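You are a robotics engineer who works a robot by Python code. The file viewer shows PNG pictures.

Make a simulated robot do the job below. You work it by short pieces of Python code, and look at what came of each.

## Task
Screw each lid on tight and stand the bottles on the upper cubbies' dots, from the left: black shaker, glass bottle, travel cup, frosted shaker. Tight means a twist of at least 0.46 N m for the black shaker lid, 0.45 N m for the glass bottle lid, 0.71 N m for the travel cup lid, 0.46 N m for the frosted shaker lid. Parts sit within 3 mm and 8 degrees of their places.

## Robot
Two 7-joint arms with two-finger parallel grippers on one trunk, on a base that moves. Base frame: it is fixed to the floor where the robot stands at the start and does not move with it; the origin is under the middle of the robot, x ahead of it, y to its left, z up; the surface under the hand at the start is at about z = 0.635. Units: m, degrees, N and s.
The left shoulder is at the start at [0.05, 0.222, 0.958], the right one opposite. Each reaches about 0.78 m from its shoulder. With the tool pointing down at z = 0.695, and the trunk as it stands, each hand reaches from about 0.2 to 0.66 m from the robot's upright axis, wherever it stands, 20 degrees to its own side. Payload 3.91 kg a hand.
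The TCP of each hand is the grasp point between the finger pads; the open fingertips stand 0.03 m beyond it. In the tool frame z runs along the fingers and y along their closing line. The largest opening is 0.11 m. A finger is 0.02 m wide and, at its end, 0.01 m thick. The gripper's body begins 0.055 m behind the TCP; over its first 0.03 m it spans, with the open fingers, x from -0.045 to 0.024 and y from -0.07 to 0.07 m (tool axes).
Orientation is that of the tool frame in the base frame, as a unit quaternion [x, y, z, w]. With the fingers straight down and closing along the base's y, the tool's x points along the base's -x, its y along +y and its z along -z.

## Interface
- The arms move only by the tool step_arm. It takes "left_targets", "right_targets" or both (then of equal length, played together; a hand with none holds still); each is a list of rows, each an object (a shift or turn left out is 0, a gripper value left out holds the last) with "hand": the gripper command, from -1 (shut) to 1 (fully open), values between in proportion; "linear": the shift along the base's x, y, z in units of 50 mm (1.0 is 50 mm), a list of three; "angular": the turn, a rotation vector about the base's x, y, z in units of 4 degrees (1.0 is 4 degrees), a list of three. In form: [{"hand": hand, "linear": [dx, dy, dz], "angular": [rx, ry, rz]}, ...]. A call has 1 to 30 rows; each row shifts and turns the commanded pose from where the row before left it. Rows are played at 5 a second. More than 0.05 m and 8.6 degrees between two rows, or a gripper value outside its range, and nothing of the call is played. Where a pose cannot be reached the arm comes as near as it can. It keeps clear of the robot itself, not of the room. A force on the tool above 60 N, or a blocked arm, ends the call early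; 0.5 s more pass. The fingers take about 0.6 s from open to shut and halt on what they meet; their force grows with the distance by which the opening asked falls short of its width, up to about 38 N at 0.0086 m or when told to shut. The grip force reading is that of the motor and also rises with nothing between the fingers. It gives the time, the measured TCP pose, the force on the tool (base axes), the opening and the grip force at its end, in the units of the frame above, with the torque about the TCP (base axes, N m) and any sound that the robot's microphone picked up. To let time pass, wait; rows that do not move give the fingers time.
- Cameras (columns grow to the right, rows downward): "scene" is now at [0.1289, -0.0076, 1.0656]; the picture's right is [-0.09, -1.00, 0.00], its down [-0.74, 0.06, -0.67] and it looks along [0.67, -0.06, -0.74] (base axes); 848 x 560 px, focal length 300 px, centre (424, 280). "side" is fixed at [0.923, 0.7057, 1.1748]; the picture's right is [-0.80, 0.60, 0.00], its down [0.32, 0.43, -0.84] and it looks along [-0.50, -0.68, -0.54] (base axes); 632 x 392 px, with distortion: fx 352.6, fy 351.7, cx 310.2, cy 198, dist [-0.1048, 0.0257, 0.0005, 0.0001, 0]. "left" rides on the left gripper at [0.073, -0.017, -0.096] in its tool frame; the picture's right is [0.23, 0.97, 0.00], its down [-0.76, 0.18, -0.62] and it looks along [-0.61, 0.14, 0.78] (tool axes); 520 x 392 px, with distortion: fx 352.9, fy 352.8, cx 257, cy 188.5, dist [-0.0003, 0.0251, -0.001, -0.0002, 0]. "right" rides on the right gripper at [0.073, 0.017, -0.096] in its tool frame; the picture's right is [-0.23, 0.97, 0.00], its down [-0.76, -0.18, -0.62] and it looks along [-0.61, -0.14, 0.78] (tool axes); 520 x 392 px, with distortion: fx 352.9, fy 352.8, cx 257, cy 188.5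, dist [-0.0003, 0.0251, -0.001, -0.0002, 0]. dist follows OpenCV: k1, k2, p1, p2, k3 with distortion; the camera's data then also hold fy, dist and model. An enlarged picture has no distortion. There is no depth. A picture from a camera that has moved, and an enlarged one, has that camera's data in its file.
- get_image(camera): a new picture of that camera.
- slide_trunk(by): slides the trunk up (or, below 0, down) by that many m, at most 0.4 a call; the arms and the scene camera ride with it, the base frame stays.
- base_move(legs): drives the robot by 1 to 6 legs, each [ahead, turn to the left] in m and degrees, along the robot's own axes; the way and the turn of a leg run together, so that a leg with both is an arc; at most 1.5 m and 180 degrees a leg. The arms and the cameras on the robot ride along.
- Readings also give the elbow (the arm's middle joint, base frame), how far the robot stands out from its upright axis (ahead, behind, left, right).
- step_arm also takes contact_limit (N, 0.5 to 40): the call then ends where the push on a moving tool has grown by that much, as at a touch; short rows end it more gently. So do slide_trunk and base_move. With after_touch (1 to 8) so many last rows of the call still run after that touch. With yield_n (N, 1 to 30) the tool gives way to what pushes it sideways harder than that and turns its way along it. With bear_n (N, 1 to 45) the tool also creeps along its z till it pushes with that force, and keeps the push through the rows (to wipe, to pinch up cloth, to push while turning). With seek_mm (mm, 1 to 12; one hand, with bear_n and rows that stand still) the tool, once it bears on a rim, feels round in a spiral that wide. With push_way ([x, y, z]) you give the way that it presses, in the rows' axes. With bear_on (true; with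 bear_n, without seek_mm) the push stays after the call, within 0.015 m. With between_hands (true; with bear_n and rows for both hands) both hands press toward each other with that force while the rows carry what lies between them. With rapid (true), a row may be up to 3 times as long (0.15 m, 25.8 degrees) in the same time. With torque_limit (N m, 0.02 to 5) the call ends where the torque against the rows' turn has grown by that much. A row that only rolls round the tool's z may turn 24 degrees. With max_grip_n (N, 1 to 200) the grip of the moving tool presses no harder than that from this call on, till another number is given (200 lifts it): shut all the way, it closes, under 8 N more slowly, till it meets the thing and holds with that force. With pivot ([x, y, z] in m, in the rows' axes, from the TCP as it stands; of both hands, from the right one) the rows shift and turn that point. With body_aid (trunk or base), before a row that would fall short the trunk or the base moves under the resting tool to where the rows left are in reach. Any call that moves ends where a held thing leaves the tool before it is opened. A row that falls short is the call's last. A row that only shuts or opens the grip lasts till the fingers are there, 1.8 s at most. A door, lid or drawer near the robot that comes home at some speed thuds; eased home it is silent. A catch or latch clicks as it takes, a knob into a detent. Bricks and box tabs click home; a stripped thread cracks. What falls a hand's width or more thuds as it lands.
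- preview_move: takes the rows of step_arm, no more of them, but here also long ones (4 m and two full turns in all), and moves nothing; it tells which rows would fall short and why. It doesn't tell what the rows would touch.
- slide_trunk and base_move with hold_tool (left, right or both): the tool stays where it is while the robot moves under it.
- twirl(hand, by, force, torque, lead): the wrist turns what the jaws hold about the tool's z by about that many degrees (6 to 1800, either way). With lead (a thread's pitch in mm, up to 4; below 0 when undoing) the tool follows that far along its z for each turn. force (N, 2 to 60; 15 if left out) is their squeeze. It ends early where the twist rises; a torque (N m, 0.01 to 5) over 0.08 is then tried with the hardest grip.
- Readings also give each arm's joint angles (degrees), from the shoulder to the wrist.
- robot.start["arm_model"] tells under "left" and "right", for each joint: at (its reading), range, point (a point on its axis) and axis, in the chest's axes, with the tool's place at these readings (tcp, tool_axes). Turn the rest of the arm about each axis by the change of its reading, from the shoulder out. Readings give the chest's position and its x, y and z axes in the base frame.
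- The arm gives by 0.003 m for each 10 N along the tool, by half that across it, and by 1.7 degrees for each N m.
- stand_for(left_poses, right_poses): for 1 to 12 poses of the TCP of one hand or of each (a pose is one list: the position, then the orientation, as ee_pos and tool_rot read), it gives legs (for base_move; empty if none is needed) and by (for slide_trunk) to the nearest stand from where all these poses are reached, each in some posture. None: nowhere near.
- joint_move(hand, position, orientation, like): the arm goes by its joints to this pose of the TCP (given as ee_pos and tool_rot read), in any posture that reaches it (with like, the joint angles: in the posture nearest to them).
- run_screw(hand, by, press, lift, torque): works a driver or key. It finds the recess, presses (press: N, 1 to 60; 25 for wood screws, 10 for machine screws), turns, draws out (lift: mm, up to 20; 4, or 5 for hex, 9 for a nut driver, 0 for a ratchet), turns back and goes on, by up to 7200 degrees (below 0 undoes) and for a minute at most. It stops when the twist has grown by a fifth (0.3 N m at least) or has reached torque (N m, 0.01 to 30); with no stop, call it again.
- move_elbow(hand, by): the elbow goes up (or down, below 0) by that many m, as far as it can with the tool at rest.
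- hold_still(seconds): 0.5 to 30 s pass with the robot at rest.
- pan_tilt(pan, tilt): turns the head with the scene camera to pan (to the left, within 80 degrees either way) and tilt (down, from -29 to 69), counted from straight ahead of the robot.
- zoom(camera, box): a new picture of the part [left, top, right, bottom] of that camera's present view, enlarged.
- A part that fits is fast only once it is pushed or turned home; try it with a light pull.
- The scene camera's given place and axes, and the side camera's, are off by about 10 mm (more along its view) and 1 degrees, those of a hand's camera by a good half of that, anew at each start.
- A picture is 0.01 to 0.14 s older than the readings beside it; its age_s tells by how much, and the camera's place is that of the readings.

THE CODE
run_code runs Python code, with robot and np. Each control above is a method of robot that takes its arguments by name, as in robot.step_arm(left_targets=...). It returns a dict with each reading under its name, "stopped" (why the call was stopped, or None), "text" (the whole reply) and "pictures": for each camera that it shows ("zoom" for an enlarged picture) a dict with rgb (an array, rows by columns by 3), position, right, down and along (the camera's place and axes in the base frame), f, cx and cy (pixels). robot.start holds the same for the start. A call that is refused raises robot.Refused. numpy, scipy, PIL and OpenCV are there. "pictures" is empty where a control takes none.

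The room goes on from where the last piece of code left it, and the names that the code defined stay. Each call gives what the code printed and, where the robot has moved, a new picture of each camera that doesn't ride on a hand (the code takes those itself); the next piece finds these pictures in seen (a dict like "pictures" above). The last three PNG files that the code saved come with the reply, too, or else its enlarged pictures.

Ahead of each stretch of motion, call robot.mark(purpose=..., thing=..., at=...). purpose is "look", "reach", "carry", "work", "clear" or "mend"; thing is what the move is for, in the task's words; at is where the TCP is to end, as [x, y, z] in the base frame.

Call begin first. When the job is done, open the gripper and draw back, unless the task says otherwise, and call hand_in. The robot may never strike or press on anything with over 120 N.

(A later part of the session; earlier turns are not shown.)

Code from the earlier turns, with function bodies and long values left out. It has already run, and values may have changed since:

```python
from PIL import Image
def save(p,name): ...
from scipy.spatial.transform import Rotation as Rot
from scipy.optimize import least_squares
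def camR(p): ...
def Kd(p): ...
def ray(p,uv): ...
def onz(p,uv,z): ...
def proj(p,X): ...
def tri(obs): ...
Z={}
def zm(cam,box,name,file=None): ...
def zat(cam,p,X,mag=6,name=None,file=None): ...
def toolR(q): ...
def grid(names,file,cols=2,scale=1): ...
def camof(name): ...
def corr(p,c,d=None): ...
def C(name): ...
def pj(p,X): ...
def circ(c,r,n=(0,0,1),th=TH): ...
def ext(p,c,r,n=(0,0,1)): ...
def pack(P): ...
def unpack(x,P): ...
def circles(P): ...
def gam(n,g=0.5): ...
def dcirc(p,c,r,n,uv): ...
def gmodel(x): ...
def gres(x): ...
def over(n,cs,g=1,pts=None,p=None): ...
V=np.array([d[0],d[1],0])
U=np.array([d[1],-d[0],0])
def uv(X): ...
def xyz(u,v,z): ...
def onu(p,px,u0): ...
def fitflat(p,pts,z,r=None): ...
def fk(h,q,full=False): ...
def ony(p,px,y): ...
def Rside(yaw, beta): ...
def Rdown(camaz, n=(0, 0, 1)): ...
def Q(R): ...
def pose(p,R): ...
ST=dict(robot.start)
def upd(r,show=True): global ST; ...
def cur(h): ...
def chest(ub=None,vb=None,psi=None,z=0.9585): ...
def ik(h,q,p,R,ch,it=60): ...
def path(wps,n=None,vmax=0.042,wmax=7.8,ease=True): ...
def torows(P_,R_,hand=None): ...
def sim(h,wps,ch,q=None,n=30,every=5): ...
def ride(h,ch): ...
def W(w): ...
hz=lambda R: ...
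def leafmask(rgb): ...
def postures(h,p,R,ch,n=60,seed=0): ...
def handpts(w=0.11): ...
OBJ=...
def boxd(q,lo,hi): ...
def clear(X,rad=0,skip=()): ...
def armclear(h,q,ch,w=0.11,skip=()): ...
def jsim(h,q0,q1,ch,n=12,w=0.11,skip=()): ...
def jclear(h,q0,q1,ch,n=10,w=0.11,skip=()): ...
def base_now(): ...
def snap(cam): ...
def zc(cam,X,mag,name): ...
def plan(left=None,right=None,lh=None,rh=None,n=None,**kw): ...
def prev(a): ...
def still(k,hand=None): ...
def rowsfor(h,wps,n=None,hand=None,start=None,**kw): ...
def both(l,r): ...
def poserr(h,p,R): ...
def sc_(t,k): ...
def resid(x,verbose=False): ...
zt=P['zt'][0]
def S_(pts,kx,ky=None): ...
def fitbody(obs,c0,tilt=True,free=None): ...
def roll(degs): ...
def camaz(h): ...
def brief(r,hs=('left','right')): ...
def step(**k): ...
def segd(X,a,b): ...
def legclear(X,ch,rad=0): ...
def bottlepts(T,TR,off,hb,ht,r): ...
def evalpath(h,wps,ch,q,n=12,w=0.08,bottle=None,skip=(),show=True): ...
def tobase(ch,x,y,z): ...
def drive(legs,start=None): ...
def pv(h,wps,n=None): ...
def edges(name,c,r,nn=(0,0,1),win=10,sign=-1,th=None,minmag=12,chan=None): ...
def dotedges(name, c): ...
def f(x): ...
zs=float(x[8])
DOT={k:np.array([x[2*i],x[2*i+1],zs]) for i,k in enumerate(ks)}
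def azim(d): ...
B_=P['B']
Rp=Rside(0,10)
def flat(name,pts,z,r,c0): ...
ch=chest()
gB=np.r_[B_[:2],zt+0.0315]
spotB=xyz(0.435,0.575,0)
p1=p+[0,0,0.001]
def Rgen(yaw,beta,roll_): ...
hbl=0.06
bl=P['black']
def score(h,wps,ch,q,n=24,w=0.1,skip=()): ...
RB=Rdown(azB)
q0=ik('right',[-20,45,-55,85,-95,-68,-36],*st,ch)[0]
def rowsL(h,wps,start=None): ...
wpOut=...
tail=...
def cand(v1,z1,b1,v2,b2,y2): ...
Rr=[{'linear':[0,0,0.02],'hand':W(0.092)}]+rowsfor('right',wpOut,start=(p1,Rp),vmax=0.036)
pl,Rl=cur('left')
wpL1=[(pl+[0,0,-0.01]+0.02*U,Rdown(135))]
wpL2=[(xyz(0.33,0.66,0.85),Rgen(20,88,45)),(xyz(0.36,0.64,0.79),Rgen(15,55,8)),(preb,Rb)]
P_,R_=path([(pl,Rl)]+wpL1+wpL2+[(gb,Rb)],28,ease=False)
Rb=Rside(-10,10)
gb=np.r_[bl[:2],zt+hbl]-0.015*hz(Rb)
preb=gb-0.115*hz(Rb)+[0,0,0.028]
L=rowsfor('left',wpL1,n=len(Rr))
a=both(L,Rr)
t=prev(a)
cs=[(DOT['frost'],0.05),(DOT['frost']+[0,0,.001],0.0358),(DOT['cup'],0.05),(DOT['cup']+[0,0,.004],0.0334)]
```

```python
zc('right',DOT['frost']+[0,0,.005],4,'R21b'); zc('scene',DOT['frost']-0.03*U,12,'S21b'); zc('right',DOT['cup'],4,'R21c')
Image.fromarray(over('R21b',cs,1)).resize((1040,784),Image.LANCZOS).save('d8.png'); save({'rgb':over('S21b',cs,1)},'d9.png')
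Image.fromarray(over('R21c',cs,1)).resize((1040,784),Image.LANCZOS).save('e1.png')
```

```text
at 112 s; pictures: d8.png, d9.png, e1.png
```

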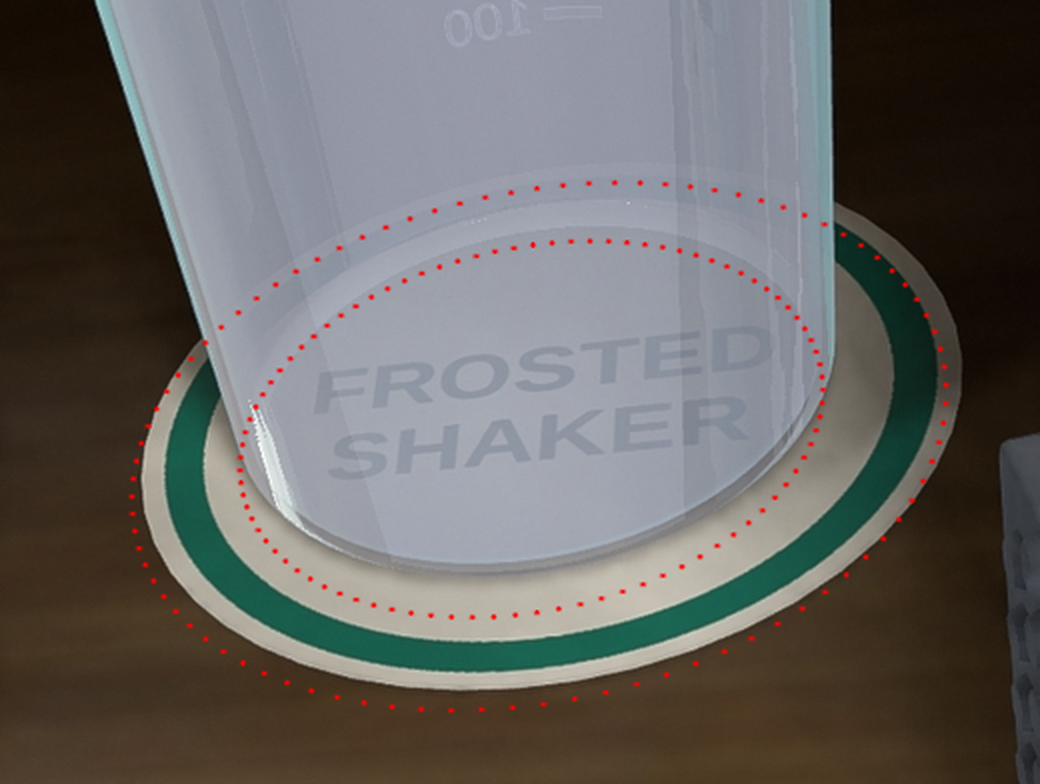

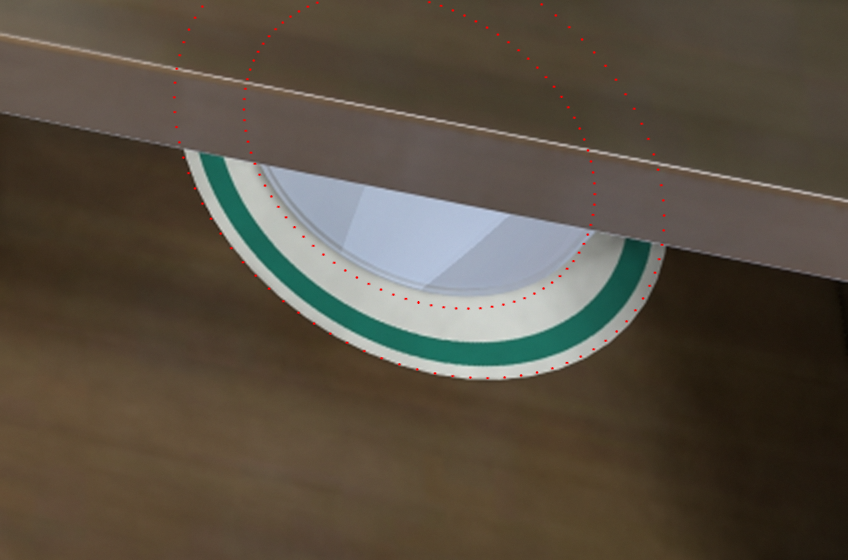

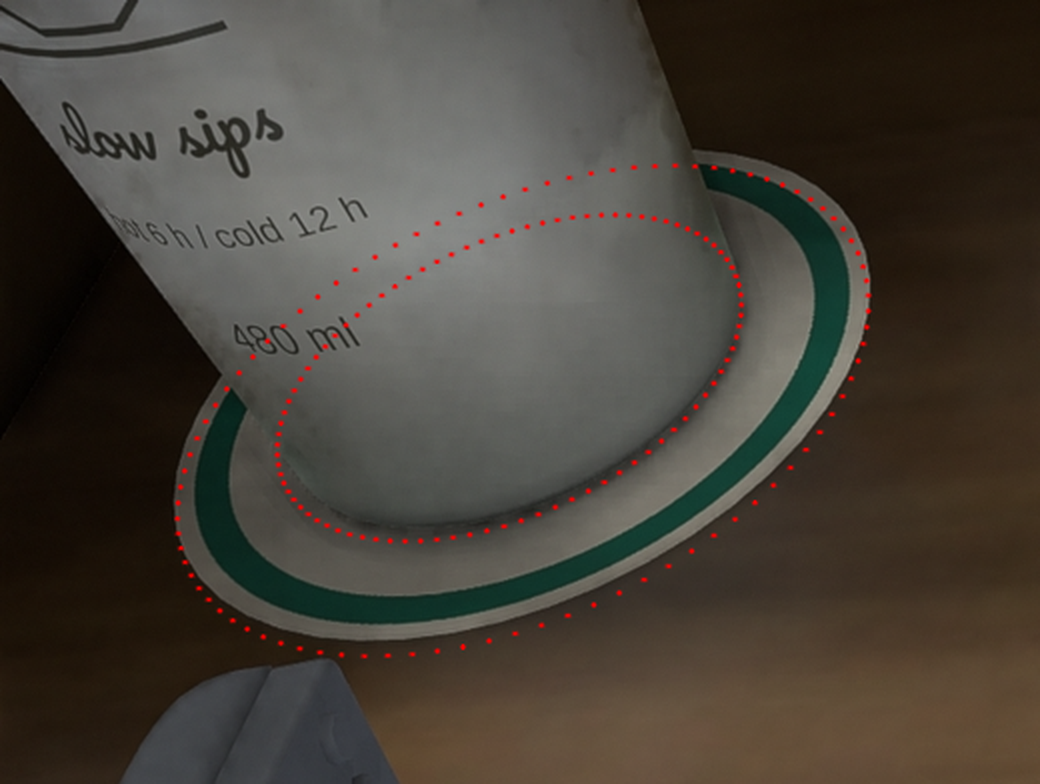

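```python
def rel(name,dotc,dotpts,items):
    # shift the camera so that the dot fits, then fit the foot
    p0=C(name)
    def cam(d): q=dict(p0); q['position']=p0['position']+d; return q
    s=least_squares(lambda d:np.r_[dcirc(cam(d),dotc,0.05,(0,0,1),dotpts),d*100],np.zeros(3),x_scale=0.01); pc=cam(s.x); print('cam shift mm',uv(s.x)*1000,np.abs(s.fun).max().round(1))
    for hh,r0,pts,free in items:
        g=least_squares(lambda y:np.r_[dcirc(pc,[y[0],y[1],zs+hh],r0+y[2],(0,0,1),pts),y[2]*(1 if free else 1e5)],[*dotc[:2],0],x_scale=0.01)
        print('  h',hh,'offset mm',(uv([*(g.x[:2]-dotc[:2]),0])*1000)[:2].round(1),'r',round(r0+g.x[2],4),np.abs(g.fun).max().round(1))
dp=S_([(143,480),(170,570),(250,645),(360,682),(470,689),(600,672),(740,622),(870,535),(945,435),(962,360),(935,275),(880,225),(838,203),(200,348),(160,410),(600,163),(450,187)],2)
near=S_([(245,460),(280,520),(340,556),(420,572),(500,573),(600,555),(700,510),(780,448),(833,360)],2)
inner=S_([(310,325),(400,265),(500,235),(600,226),(700,238),(770,275),(300,525),(380,556),(480,564),(600,546),(700,500),(780,430)],2)
rel('R21b',DOT['frost'],dp,[(0.001,0.0358,near,True),(0.002,0.0355,near,True),(0.003,0.0358,near,False),(0.0015,0.0345,inner,True),(0.003,0.0345,inner,True)])
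rel('S21b',DOT['frost'],[(185,150),(215,220),(280,295),(370,352),(490,380),(580,358),(640,305),(665,245)],[(0.001,0.0358,[(257,163),(290,215),(350,265),(450,296),(530,287),(590,237)],True),(0.002,0.0355,[(257,163),(290,215),(350,265),(450,296),(530,287),(590,237)],False)])
rel('R21c',DOT['cup'],S_([(174,500),(195,575),(260,622),(370,640),(500,620),(640,560),(780,455),(855,345),(870,280),(840,205),(770,163),(700,150),(220,380),(188,435)],2),[(0.004,0.0334,S_([(290,470),(340,515),(420,526),(520,506),(620,460),(700,390),(738,310)],2),True)])
```

```text
cam shift mm [-1.2369  1.8181 -2.0351] 3.0
  h 0.001 offset mm [4.8 1.6] r 0.0368 2.1
  h 0.002 offset mm [3.5 1.4] r 0.0366 2.1
  h 0.003 offset mm [1.3 1.1] r 0.0358 4.0
  h 0.0015 offset mm [1.7 1.6] r 0.0334 3.2
  h 0.003 offset mm [-0.2  1.3] r 0.0331 3.2
cam shift mm [-1.6409  1.7788  3.2079] 1.7
  h 0.001 offset mm [4.3 0.2] r 0.0377 1.8
  h 0.002 offset mm [0.9 0.5] r 0.0355 5.7
cam shift mm [-0.2184  0.9071 -2.6308] 1.5
  h 0.004 offset mm [-1.5 -1.3] r 0.0325 0.6
at 112 s; pictures: none, as the robot has not moved
```

```python
wpB=cand(0.15,0.53,40,0.235,80,16)
wpL2=[(xyz(0.33,0.66,0.85),Rgen(20,88,45)),(xyz(0.36,0.645,0.79),Rgen(13,55,8)),(preb,Rb)]
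n_=max(path([cur('right')]+wpB),path([cur('left')]+wpL2)); print(n_,score('right',[cur('right')]+wpB,ch,ST['right_joint angles']),score('left',[cur('left')]+wpL2,ch,ST['left_joint angles']))
a=both(rowsfor('left',wpL2,n=n_,hand=W(0.10)),rowsfor('right',wpB,n=n_,hand=(W(0.092),1.0))); t=prev(a); assert 'every row' in t
t=robot.preview_move(right_targets=a['right_targets']+rowsL('right',tail[:1]+tail[2:5]+tail[-1:],start=wpB[-1])[:30-n_])['text']; print(t)
robot.mark(purpose="reach",thing="black shaker lid and black shaker",at=gB.tolist())
r=step(**a); print(poserr('right',*wpB[-1]),poserr('left',preb,Rb))
zc('right',B_[:3],1.5,'R22'); zc('left',[*bl[:2],zt+0.03],1,'L22')
cs=[(B_[:3],B_[3]),([*B_[:2],zt],B_[4]),(bl[:3],bl[3]),([*bl[:2],zt],0.032)]
Image.fromarray(over('R22',cs,0.6)).resize((1040,784),Image.LANCZOS).save('e2.png'); Image.fromarray(over('L22',cs,0.6)).resize((1040,784),Image.LANCZOS).save('e3.png')
```

```text
25 {'err': np.float64(0.0), 'clear': 0.02, 'legs': 0.033, 'jump': 15, 'margin': 2, 'q': array([  54.,   45.,  -21.,   60.,   46., -109., -120.])} {'err': np.float64(0.0), 'clear': 0.043, 'legs': 0.16, 'jump': 14, 'margin': 9, 'q': array([ 46.,  54., -82., 119., -35., -38., -83.])}
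25 rows: every row is in reach
right hand would fall short: row 30 (row 30: joint 7 at its end (1 is at the shoulder); short by 0.0 m and 27.0 degrees; another posture of the arm reaches the last pose; with body_aid the robot looks for a place from which the rows are in reach)
t 117.6 stopped: None
   left joints allow a turn about the tool's z of: [130.0, -320.0]
   right joints allow a turn about the tool's z of: [300.0, -60.0]
left uvz [0.4207 0.5877 0.7259] F [-0.5, 0.2, 0.4] Fm None T [0.02, 0.02, 0.01] w 0.0999 g 0.1 
   q [51.5, 54.3, -89.1, 118.6, -37.4, -40.3, -78.5] camaz -10.3 z [ 0.97  -0.172 -0.17 ] elbow [0.048 0.826 0.842]
right uvz [0.6296 0.0311 0.7398] F [-0.8, 0.3, 0.6] Fm None T [-0.03, -0.01, 0.03] w 0.1079 g 0.1 
   q [64.8, 54.4, -49.9, 60.0, 67.8, -98.5, -113.5] camaz -50.1 z [ 0.002  0.001 -1.   ] elbow [ 0.351 -0.034  0.894]
(array([-1.4, -0.3,  0.2]), array([ 0.03, -0.16, -0.05])) (array([-0.9, -1.5, -0.2]), array([-0.06, -0.21, -0.08]))
at 118 s; pictures: scene, side, e2.png, e3.png
```

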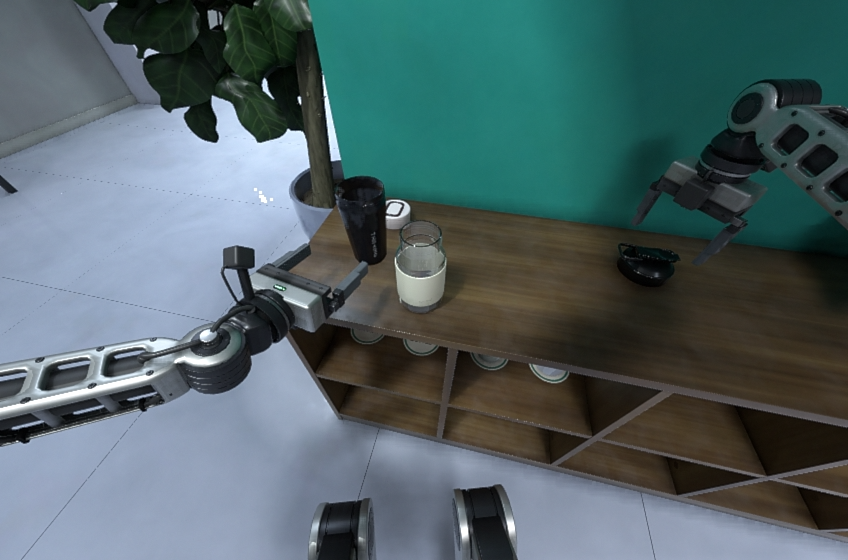

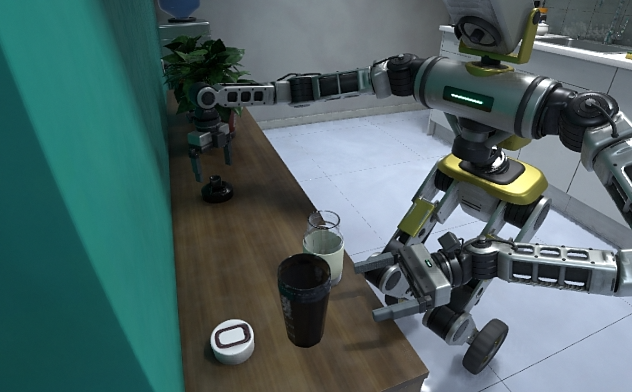

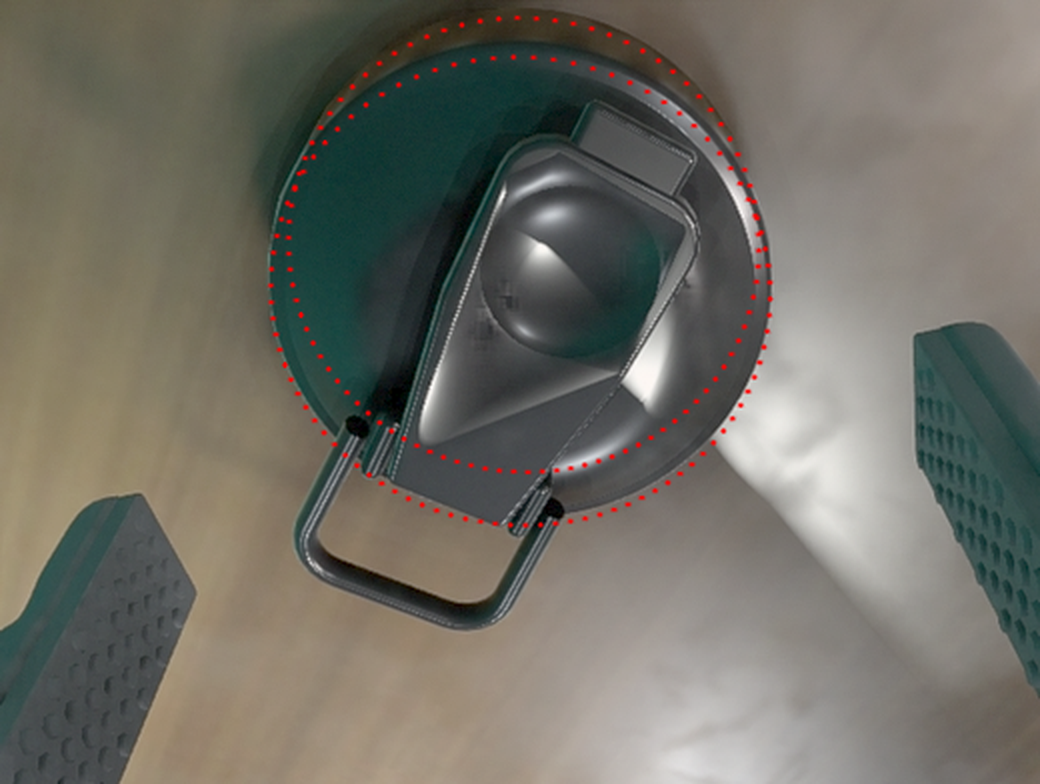

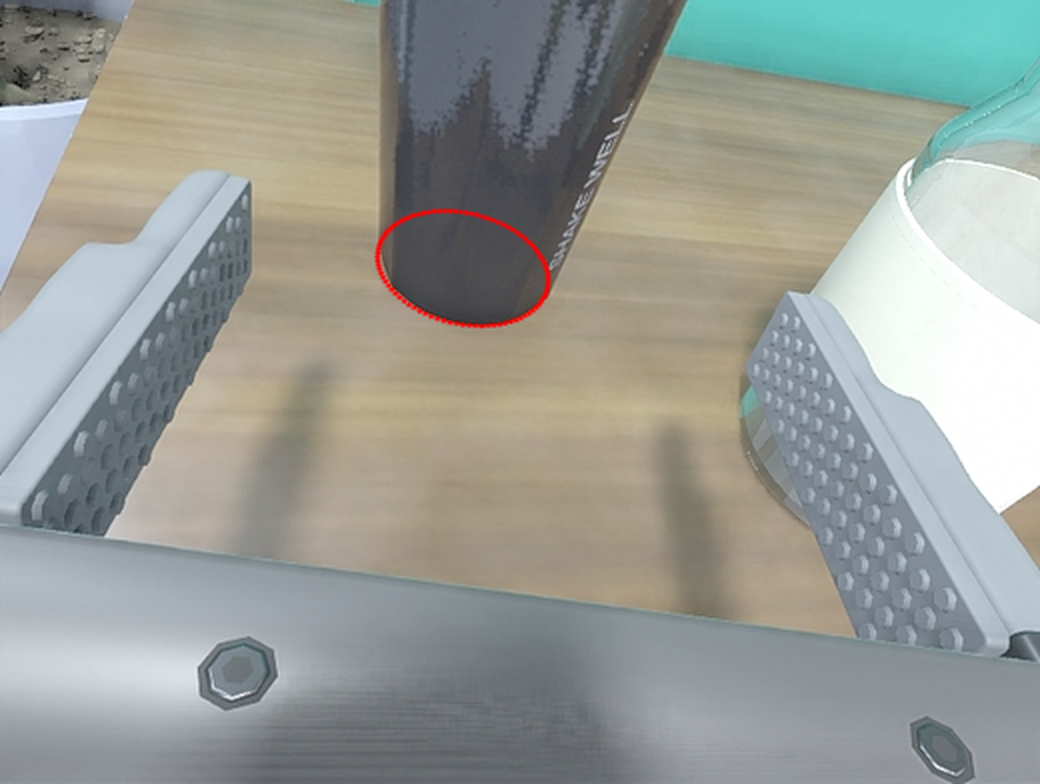

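```python
ptsB=S_([(270,270),(290,175),(350,105),(440,55),(530,42),(630,62),(715,125),(762,210),(771,280),(750,380),(690,465),(600,513),(300,385),(330,430)],2)
g_=least_squares(lambda y:dcirc(C('R22'),[y[0],y[1],B_[2]-0.0005],y[2],(0,0,1),ptsB),[B_[0],B_[1],0.045],x_scale=0.01); print(uv([*g_.x[:2],0]),g_.x[2],uv(B_[:3]),np.abs(g_.fun).max())
gB=np.r_[0.7*g_.x[:2]+0.3*B_[:2],zt+0.0325]
L=rowsfor('left',[(gb-0.05*hz(Rb)+[0,0,0.006],Rb),(gb,Rb)],n=6,hand=W(0.097))+still(1)+[{'hand':-1.0}]
Rr=rowsfor('right',[(gB+[0,0,0.035],RB),(gB,RB)],n=6,hand=1.0)+still(1)+[{'hand':-1.0}]
a=both(L,Rr); t=prev(a); assert 'every row' in t
r=step(**a,max_grip_n=200); print(poserr('right',gB,RB),poserr('left',gb,Rb))
zc('right',B_[:3],1,'R23'); zc('left',bl[:3],1,'L23'); zc('scene',bl[:3]-[0,0,.05],5,'S23'); zc('side',bl[:3]-[0,0,.05],3,'D23')
grid([over(k,cs,0.6) for k in ['R23','L23','S23','D23']],'e4.png',2)
```

```text
[0.6312 0.0297 0.    ] 0.04519108115556363 [0.6309 0.0313 0.6604] 2.3396927768314115
8 rows: every row is in reach
t 120.1 stopped: None
   left joints allow a turn about the tool's z of: [140.0, -260.0]
   right joints allow a turn about the tool's z of: [330.0, -50.0]
left uvz [0.5341 0.5713 0.6983] F [-0.8, -0.8, 2.6] Fm [0.04, 0.05, 1.16] T [-0.01, 0.08, 0.01] w 0.0743 g 37.7 
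   q [56.5, 35.1, -87.9, 91.0, -35.7, -31.3, -75.1] camaz -9.0 z [ 0.969 -0.176 -0.176] elbow [0.133 0.773 0.82 ]
right uvz [0.6305 0.0289 0.6698] F [0.8, -0.1, 0.5] Fm [-0.18, -0.26, 0.13] T [0.0, -0.06, 0.0] w 0.0911 g 37.7 
   q [58.1, 52.0, -50.4, 55.3, 66.7, -89.7, -115.7] camaz -50.0 z [ 0.001 -0.002 -1.   ] elbow [ 0.353 -0.025  0.87 ]
(array([-0.6, -1.2, -0.8]), array([-0.16, -0.03,  0.01])) (array([-0.8,  2.1,  0.2]), array([-0.14,  0.23, -0.23]))
at 120 s; pictures: scene, side, e4.png
```

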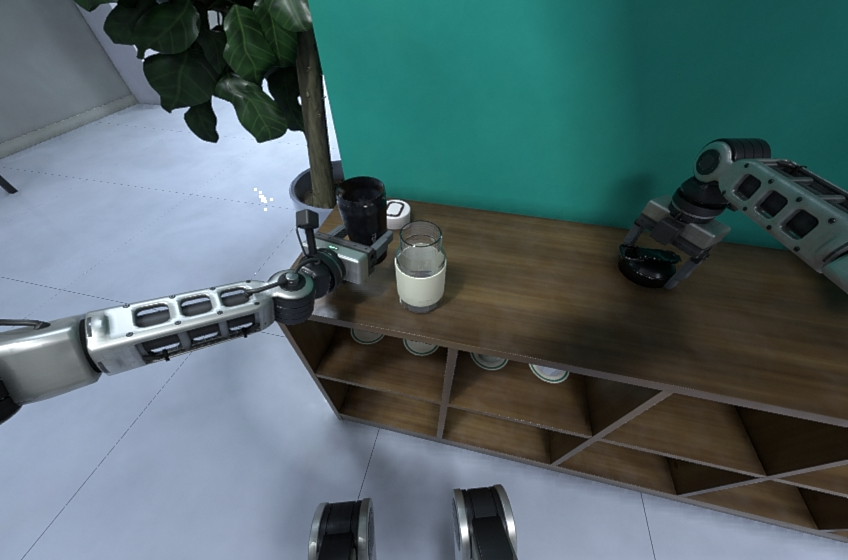

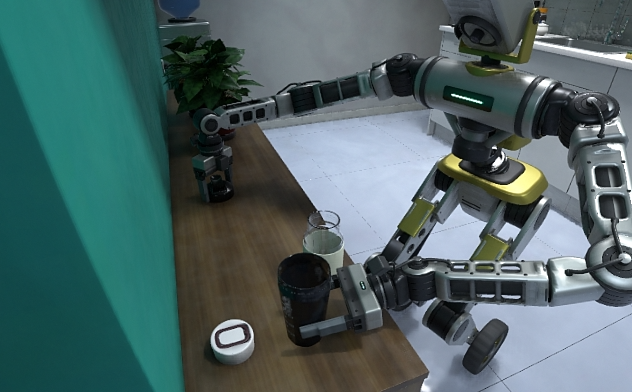

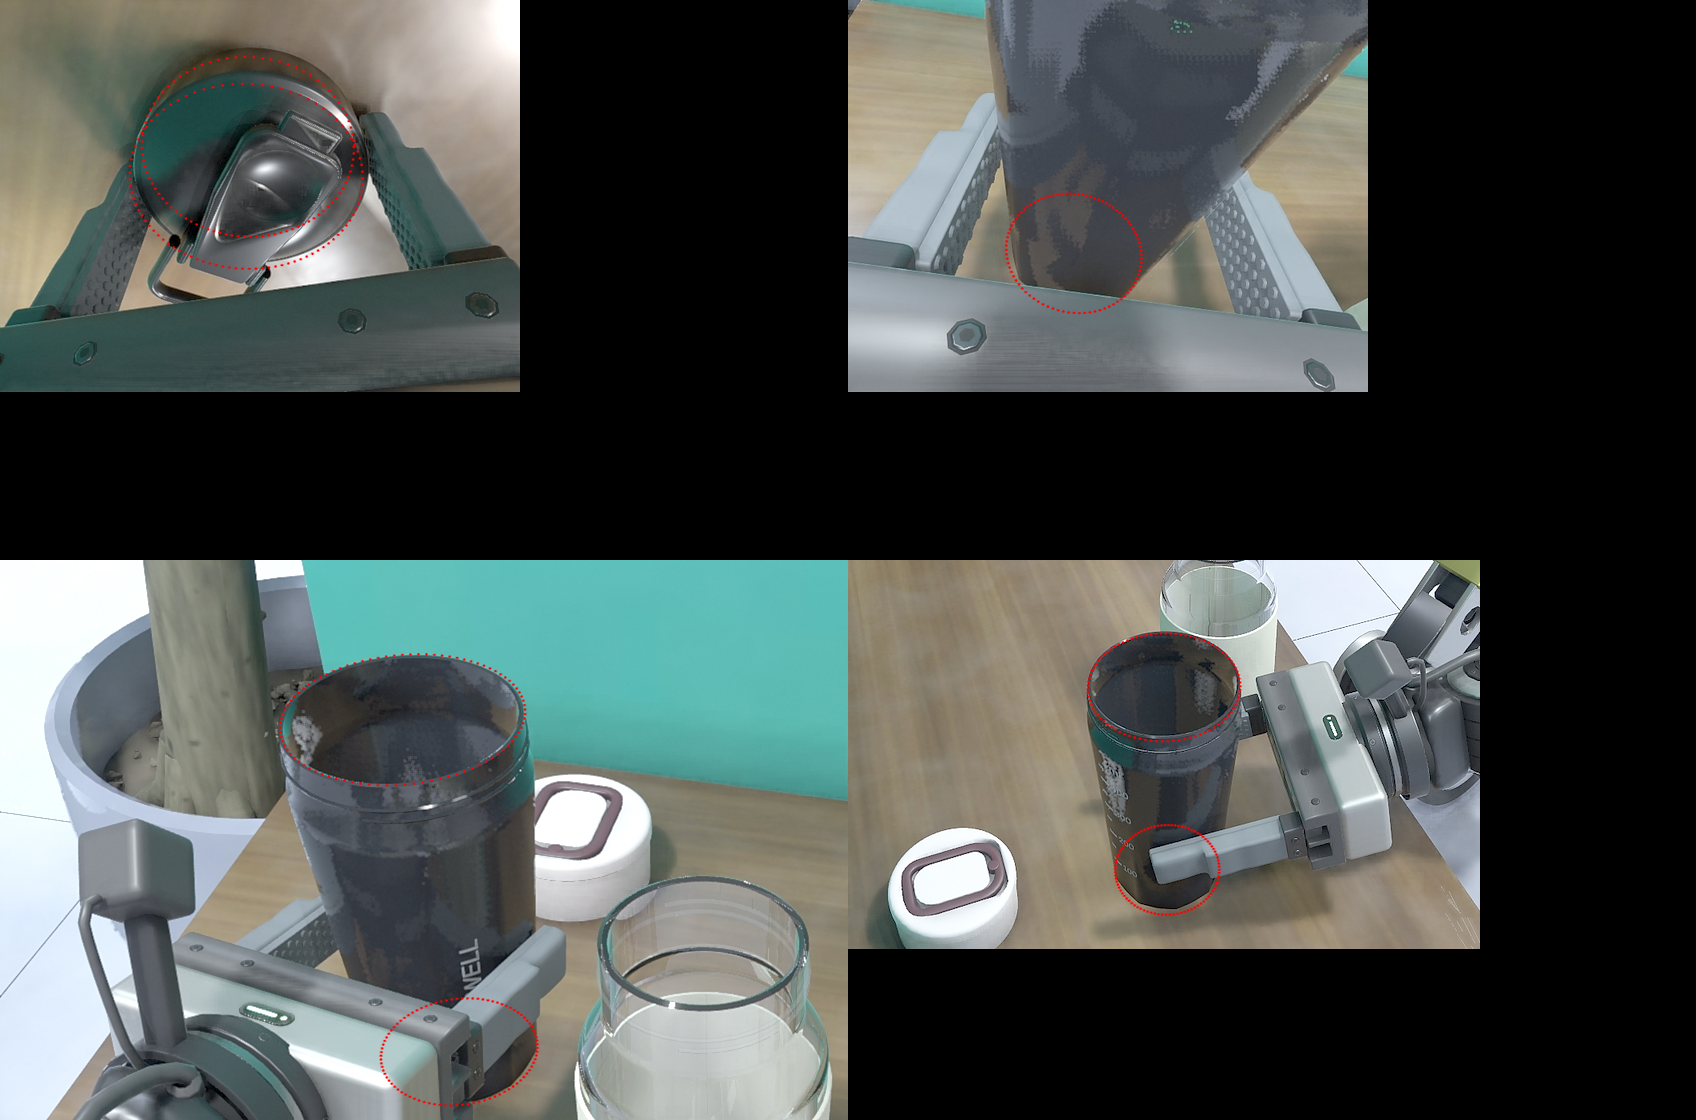

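```python
pl,Rl=cur('left'); pr,Rr_=cur('right'); hlid=0.0322; hbl=pl[2]-zt
spot=xyz(0.44,0.575,0); gb2=np.r_[spot[:2],pl[2]]-0.015*hz(Rb)
rimc=np.r_[spot[:2],bl[2]]; hov=rimc+[0,0,hlid+0.012]; Rt=Rdown(62)
wpR=[(pr+[0,0,0.06]-0.003*U,Rdown(-40)),(xyz(0.54,0.25,0.845),Rdown(5)),(xyz(0.455,0.52,0.862),Rdown(50)),(hov+[0,0,0.012],Rdown(60)),(hov,Rt)]
Rr=rowsfor('right',wpR); L=rowsfor('left',[(pl+[0,0,0.011]-0.02*hz(Rb),Rb),(gb2+[0,0,0.011]+0.02*hz(Rb),Rb),(gb2,Rb)],n=9)
OBJ.pop('B'); OBJ['black']=(spot[:2],0.043,0.792)
print(score('right',[cur('right')]+wpR,ch,ST['right_joint angles'],skip=('top','black')))
a=both(still(2)+L,Rr); t=prev(a); assert 'every row' in t
robot.mark(purpose="carry",thing="black shaker lid and black shaker",at=hov.tolist())
r=step(**a); print(poserr('right',hov,Rt),poserr('left',gb2,Rb))
zc('scene',rimc+[0,0,.015],6,'S24'); zc('side',rimc+[0,0,.015],5,'D24'); zc('right',rimc,1,'R24')
lb=hov-[0,0,hlid]; cs=[(rimc,bl[3]),(lb,0.046),(lb+[0,0,0.0215],0.045)]
save({'rgb':gam('S24',0.55)},'e5.png'); Image.fromarray(gam('D24',0.55)).resize((1264,2*Z['D24']['rgb'].shape[0]),Image.LANCZOS).save('e6.png')
grid([over(k,cs,0.6) for k in ['S24','D24','R24']],'e7.png',2)
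```

```text
{'err': np.float64(0.0), 'clear': 0.013, 'legs': 0.176, 'jump': 8, 'margin': 5, 'q': array([  86.,  -14.,  -66.,   49.,   71., -106., -165.])}
19 rows: every row is in reach
t 124.4 stopped: None
   left joints allow a turn about the tool's z of: [130.0, -320.0]
   right joints allow a turn about the tool's z of: [330.0, 0.0]
left uvz [0.4256 0.5763 0.6991] F [1.3, -0.4, -0.2] Fm None T [-0.02, 0.02, -0.03] w 0.0743 g 38.2 
   q [50.4, 50.2, -91.4, 114.2, -41.6, -42.1, -75.5] camaz -11.3 z [ 0.97  -0.168 -0.174] elbow [0.062 0.815 0.828]
right uvz [0.4407 0.5756 0.8361] F [-0.4, 0.8, -0.6] Fm None T [0.0, 0.0, 0.0] w 0.0911 g 38.4 
   q [93.5, -12.4, -80.2, 47.5, 86.5, -99.4, -164.4] camaz 62.0 z [-0.001 -0.006 -1.   ] elbow [0.358 0.304 0.98 ]
(array([0.7, 0.6, 0.3]), array([-0.3 ,  0.12,  0.04])) (array([ 0.4, -1.3,  0.8]), array([ 0.23, -0.12,  0.14]))
at 124 s; pictures: scene, side, e5.png, e6.png, e7.png
```

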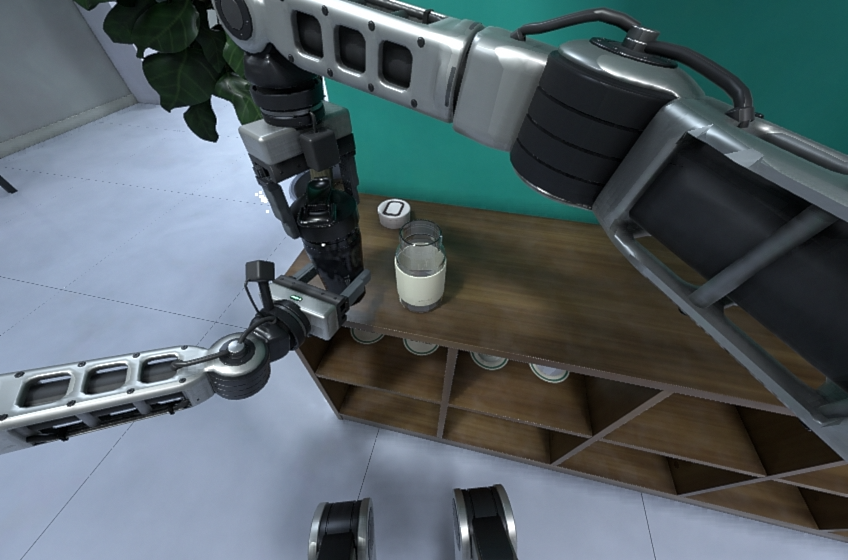

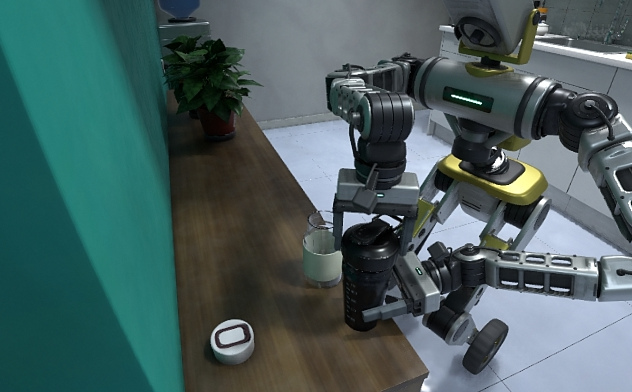

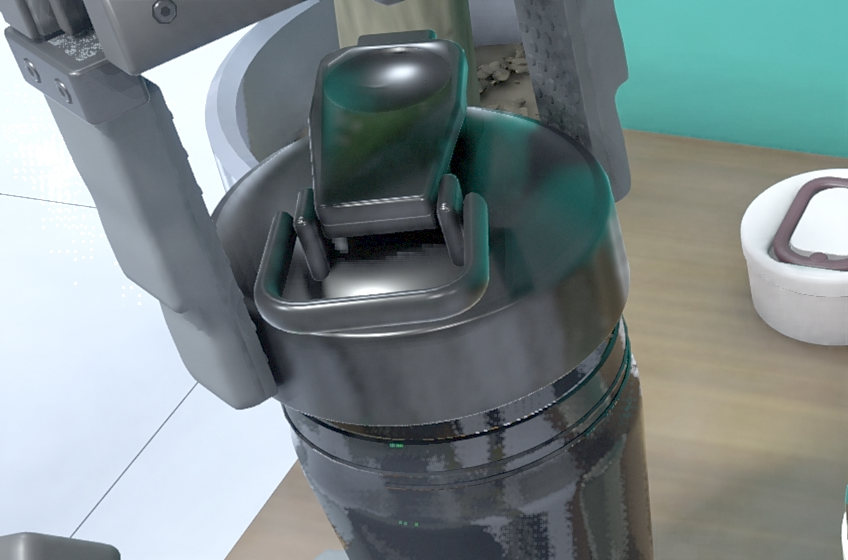

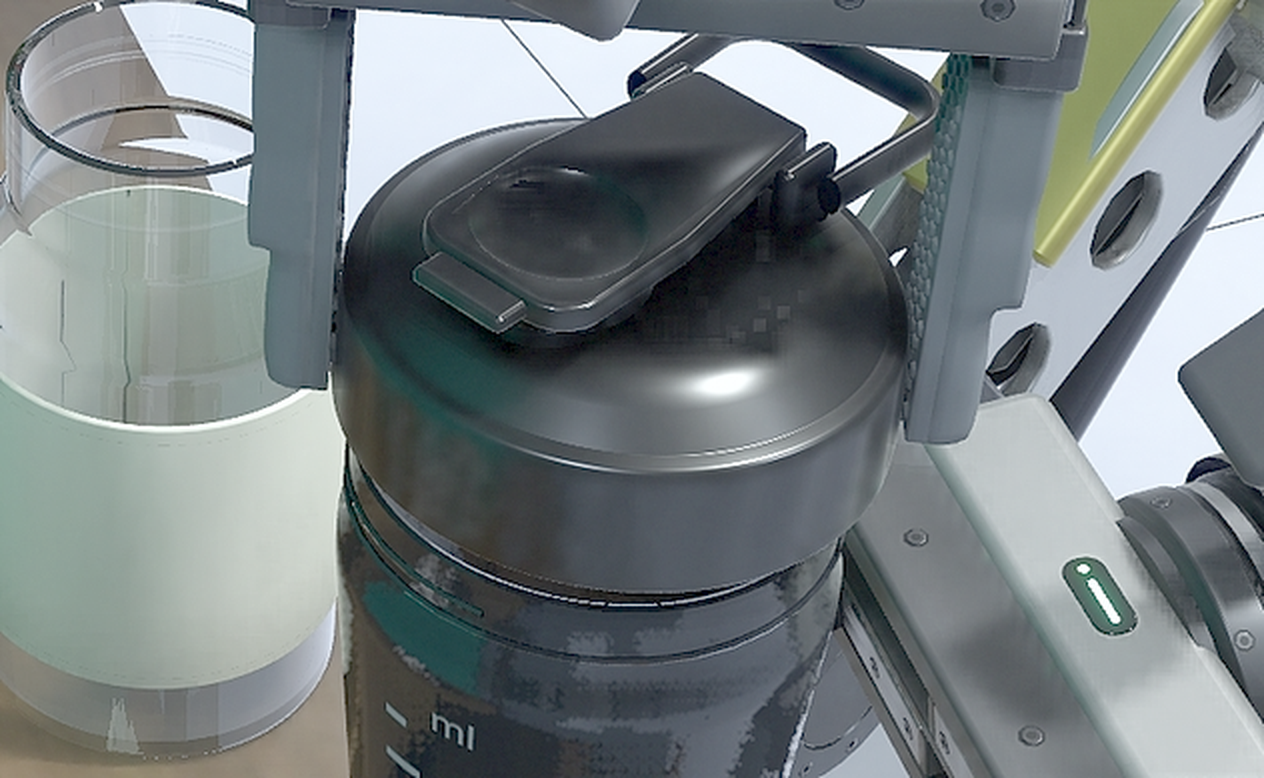

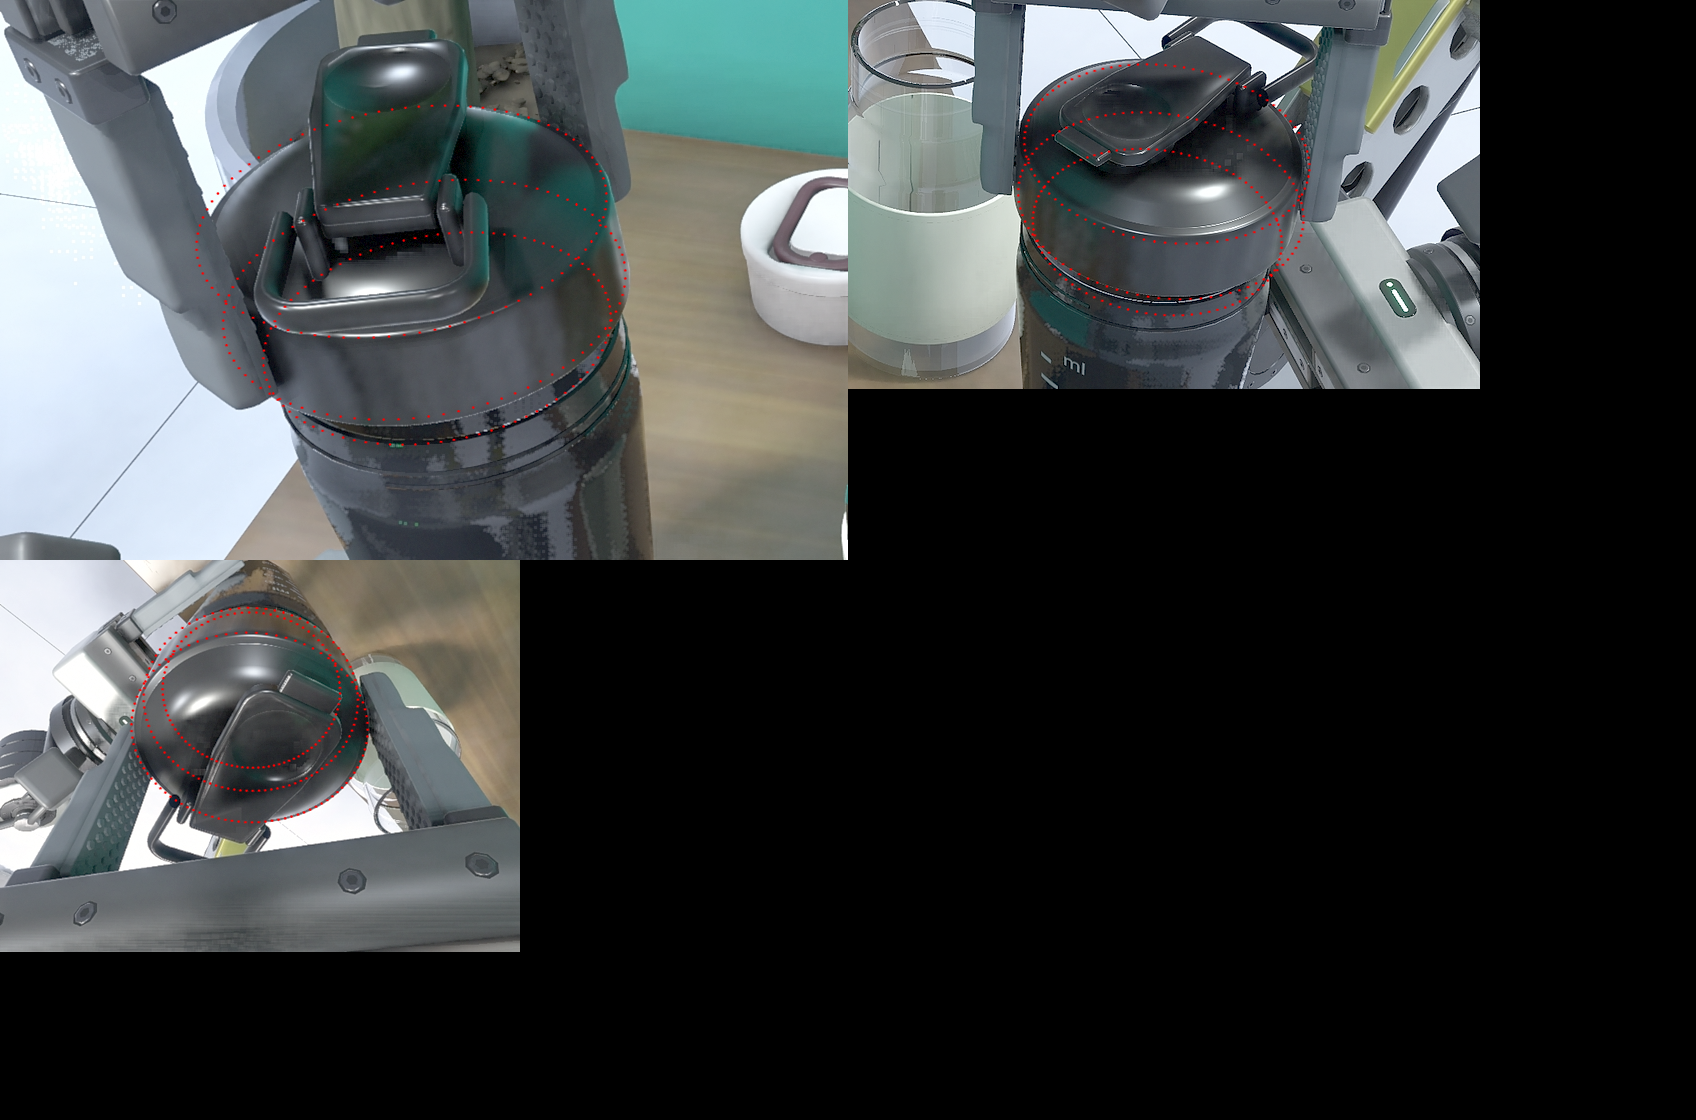

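```python
xl=fitbody([('D24',0,0.046,S_([(333,385),(360,470),(430,540),(520,580),(630,594),(740,584),(820,551),(880,485),(903,420)],2)),('D24',0.0215,0.045,S_([(342,270),(370,200),(440,148),(520,124),(580,119),(870,230),(908,310)],2)),
 ('S24',0,0.046,[(280,403),(330,421),(400,426),(470,417),(540,390),(600,345),(625,305),(630,280)]),('S24',0.0215,0.045,[(214,215),(250,175),(300,141),(480,107),(540,118),(590,155),(612,195)])],lb,free=True)
xc=fitbody([('D24',0,0.0404,S_([(349,450),(380,505),(440,556),(520,591),(620,606),(720,598),(790,568)],2)),('S24',0,0.0404,[(330,428),(400,441),(470,436),(540,411),(600,360),(620,322)])],rimc,tilt=False)
print('lid-rim mm',uv(xl[:3]-xc[:3])*1000)
nn=np.array([xl[3],xl[4],1])
grid([over(k,[(xc[:3],0.0404),(xc[:3]-[0,0,.02],0.0424),(xl[:3],0.046+xl[5],nn)],0.55) for k in ['S24','D24']],'e8.png',2,1.2)
```

```text
centre uvz [0.4401 0.5729 0.803 ] tilt deg (u,v) [-1.04  1.25] dr 0.0004 rms mm 0.82
centre uvz [0.441  0.5716 0.7927] tilt deg (u,v) [0. 0.] dr 0.0 rms mm 0.83
lid-rim mm [-0.8118  1.2841 10.3081]
at 124 s; pictures: none, as the robot has not moved
```

View /workdir/runs/start0/e8.png

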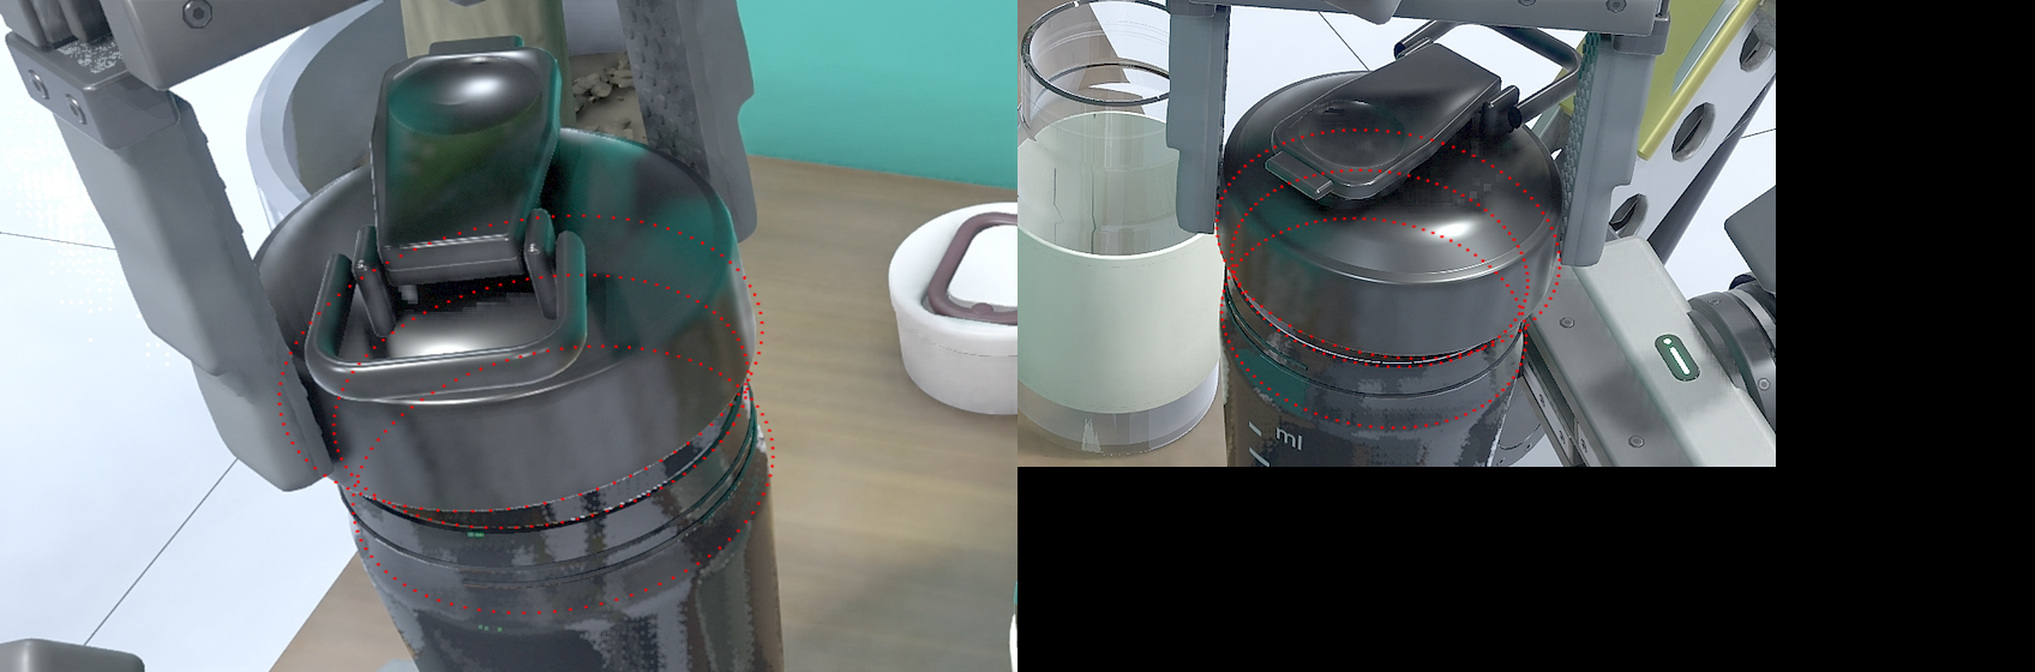

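```python
def lateral(name,lidobs,lidc,neckobs,neckc):
    p=C(name); vdir=(lidc-p['position'])*[1,1,0]; vdir/=np.linalg.norm(vdir); side=np.array([vdir[1],-vdir[0],0])
    out=[]
    for obs,c0 in((lidobs,lidc),(neckobs,neckc)):
        s=least_squares(lambda y:np.r_[np.concatenate([dcirc(p,c0+y[0]*side+y[1]*vdir+[0,0,hh],rr+y[2],(0,0,1),pts) for hh,rr,pts in obs]),y[2]*1000],np.zeros(3),x_scale=0.01,loss='soft_l1')
        out.append(c0+s.x[0]*side+s.x[1]*vdir); print('  ',(s.x*1000).round(1),np.abs(s.fun).max().round(1))
    return side[:2],(out[0]-out[1])@side
def offset(*ms):
    d=np.linalg.lstsq(np.array([m[0] for m in ms]),np.array([m[1] for m in ms]),rcond=None)[0]; print('lid-neck mm',uv([*d,0])[:2]*1000); return np.r_[d,0]
m1=lateral('D24',[(0,0.046,S_([(333,385),(360,470),(430,540),(520,580),(630,594),(740,584),(820,551),(880,485),(903,420)],2)),(0.0215,0.045,S_([(342,270),(370,200),(440,148),(520,124),(580,119),(870,230),(908,310)],2))],xl[:3],
  [(0,0.0404,S_([(349,450),(380,505),(440,556),(520,591),(620,606),(720,598),(790,568)],2)),(-0.009,0.0413,S_([(344,490),(843,560)],2))],xc[:3])
m2=lateral('S24',[(0,0.046,[(280,403),(330,421),(400,426),(470,417),(540,390),(600,345),(625,305),(630,280)]),(0.0215,0.045,[(214,215),(250,175),(300,141),(480,107),(540,118),(590,155),(612,195)])],xl[:3],
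  [(0,0.0404,[(330,428),(400,441),(470,436),(540,411),(600,360),(620,322)]),(-0.009,0.0413,[(286,417),(632,350)])],xc[:3])
dl=offset(m1,m2)
```

```text
[-0.6  0.   0.5] 3.6
   [-0.5  2.2  1.8] 1.8
   [-1.1 -0.7  0.1] 6.3
   [-1.1  0.3  0.6] 3.2
lid-neck mm [-0.6321  1.354 ]
at 124 s; pictures: none, as the robot has not moved
```

```python
z_h=cur('right')[0][2]; gap=0.011
d=xyz(0.0008,-0.0013,0)
rows=[{'linear':((d+[0,0,-0.003])/0.05).tolist()}]+[{'linear':[0,0,-0.1]} for _ in range(6)]
robot.mark(purpose="carry",thing="black shaker lid",at=(hov-[0,0,0.027]).tolist())
r=step(right_targets=rows,contact_limit=7); print('below rim mm',(z_h-cur('right')[0][2]-gap)*1000)
zc('scene',rimc,5,'S25'); zc('side',rimc,4,'D25')
grid([gam('S25',.55),gam('D25',.55)],'e9.png',2)
```

```text
t 126.3 stopped: stopped in row 7 (right hand): the force on the tool changed by as much as was asked; the commanded pose now lies on the row's line, as far along as the tool got
   right joints allow a turn about the tool's z of: [340.0, 0.0]
   stopped in row 7 (right hand): the force on the tool changed by as much as was asked; the commanded pose now lies on the row's line, as far along as the tool got
left uvz [0.4253 0.5759 0.6989] F [0.1, -0.6, 1.2] Fm None T [-0.09, 0.03, 0.03] w 0.0743 g 37.8 
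   q [50.0, 50.0, -91.2, 114.0, -42.1, -42.0, -75.2] camaz -10.0 z [ 0.971 -0.167 -0.171] elbow [0.06  0.815 0.828]
right uvz [0.4413 0.5751 0.8087] F [-0.3, 0.2, 0.1] Fm None T [0.15, -0.05, 0.0] w 0.0911 g 37.8 
   q [90.4, -11.3, -81.3, 49.5, 84.9, -96.9, -163.7] camaz 61.9 z [-0.004 -0.001 -1.   ] elbow [0.364 0.297 0.966]
below rim mm 16.39999999999998
at 126 s; pictures: scene, side, e9.png
```

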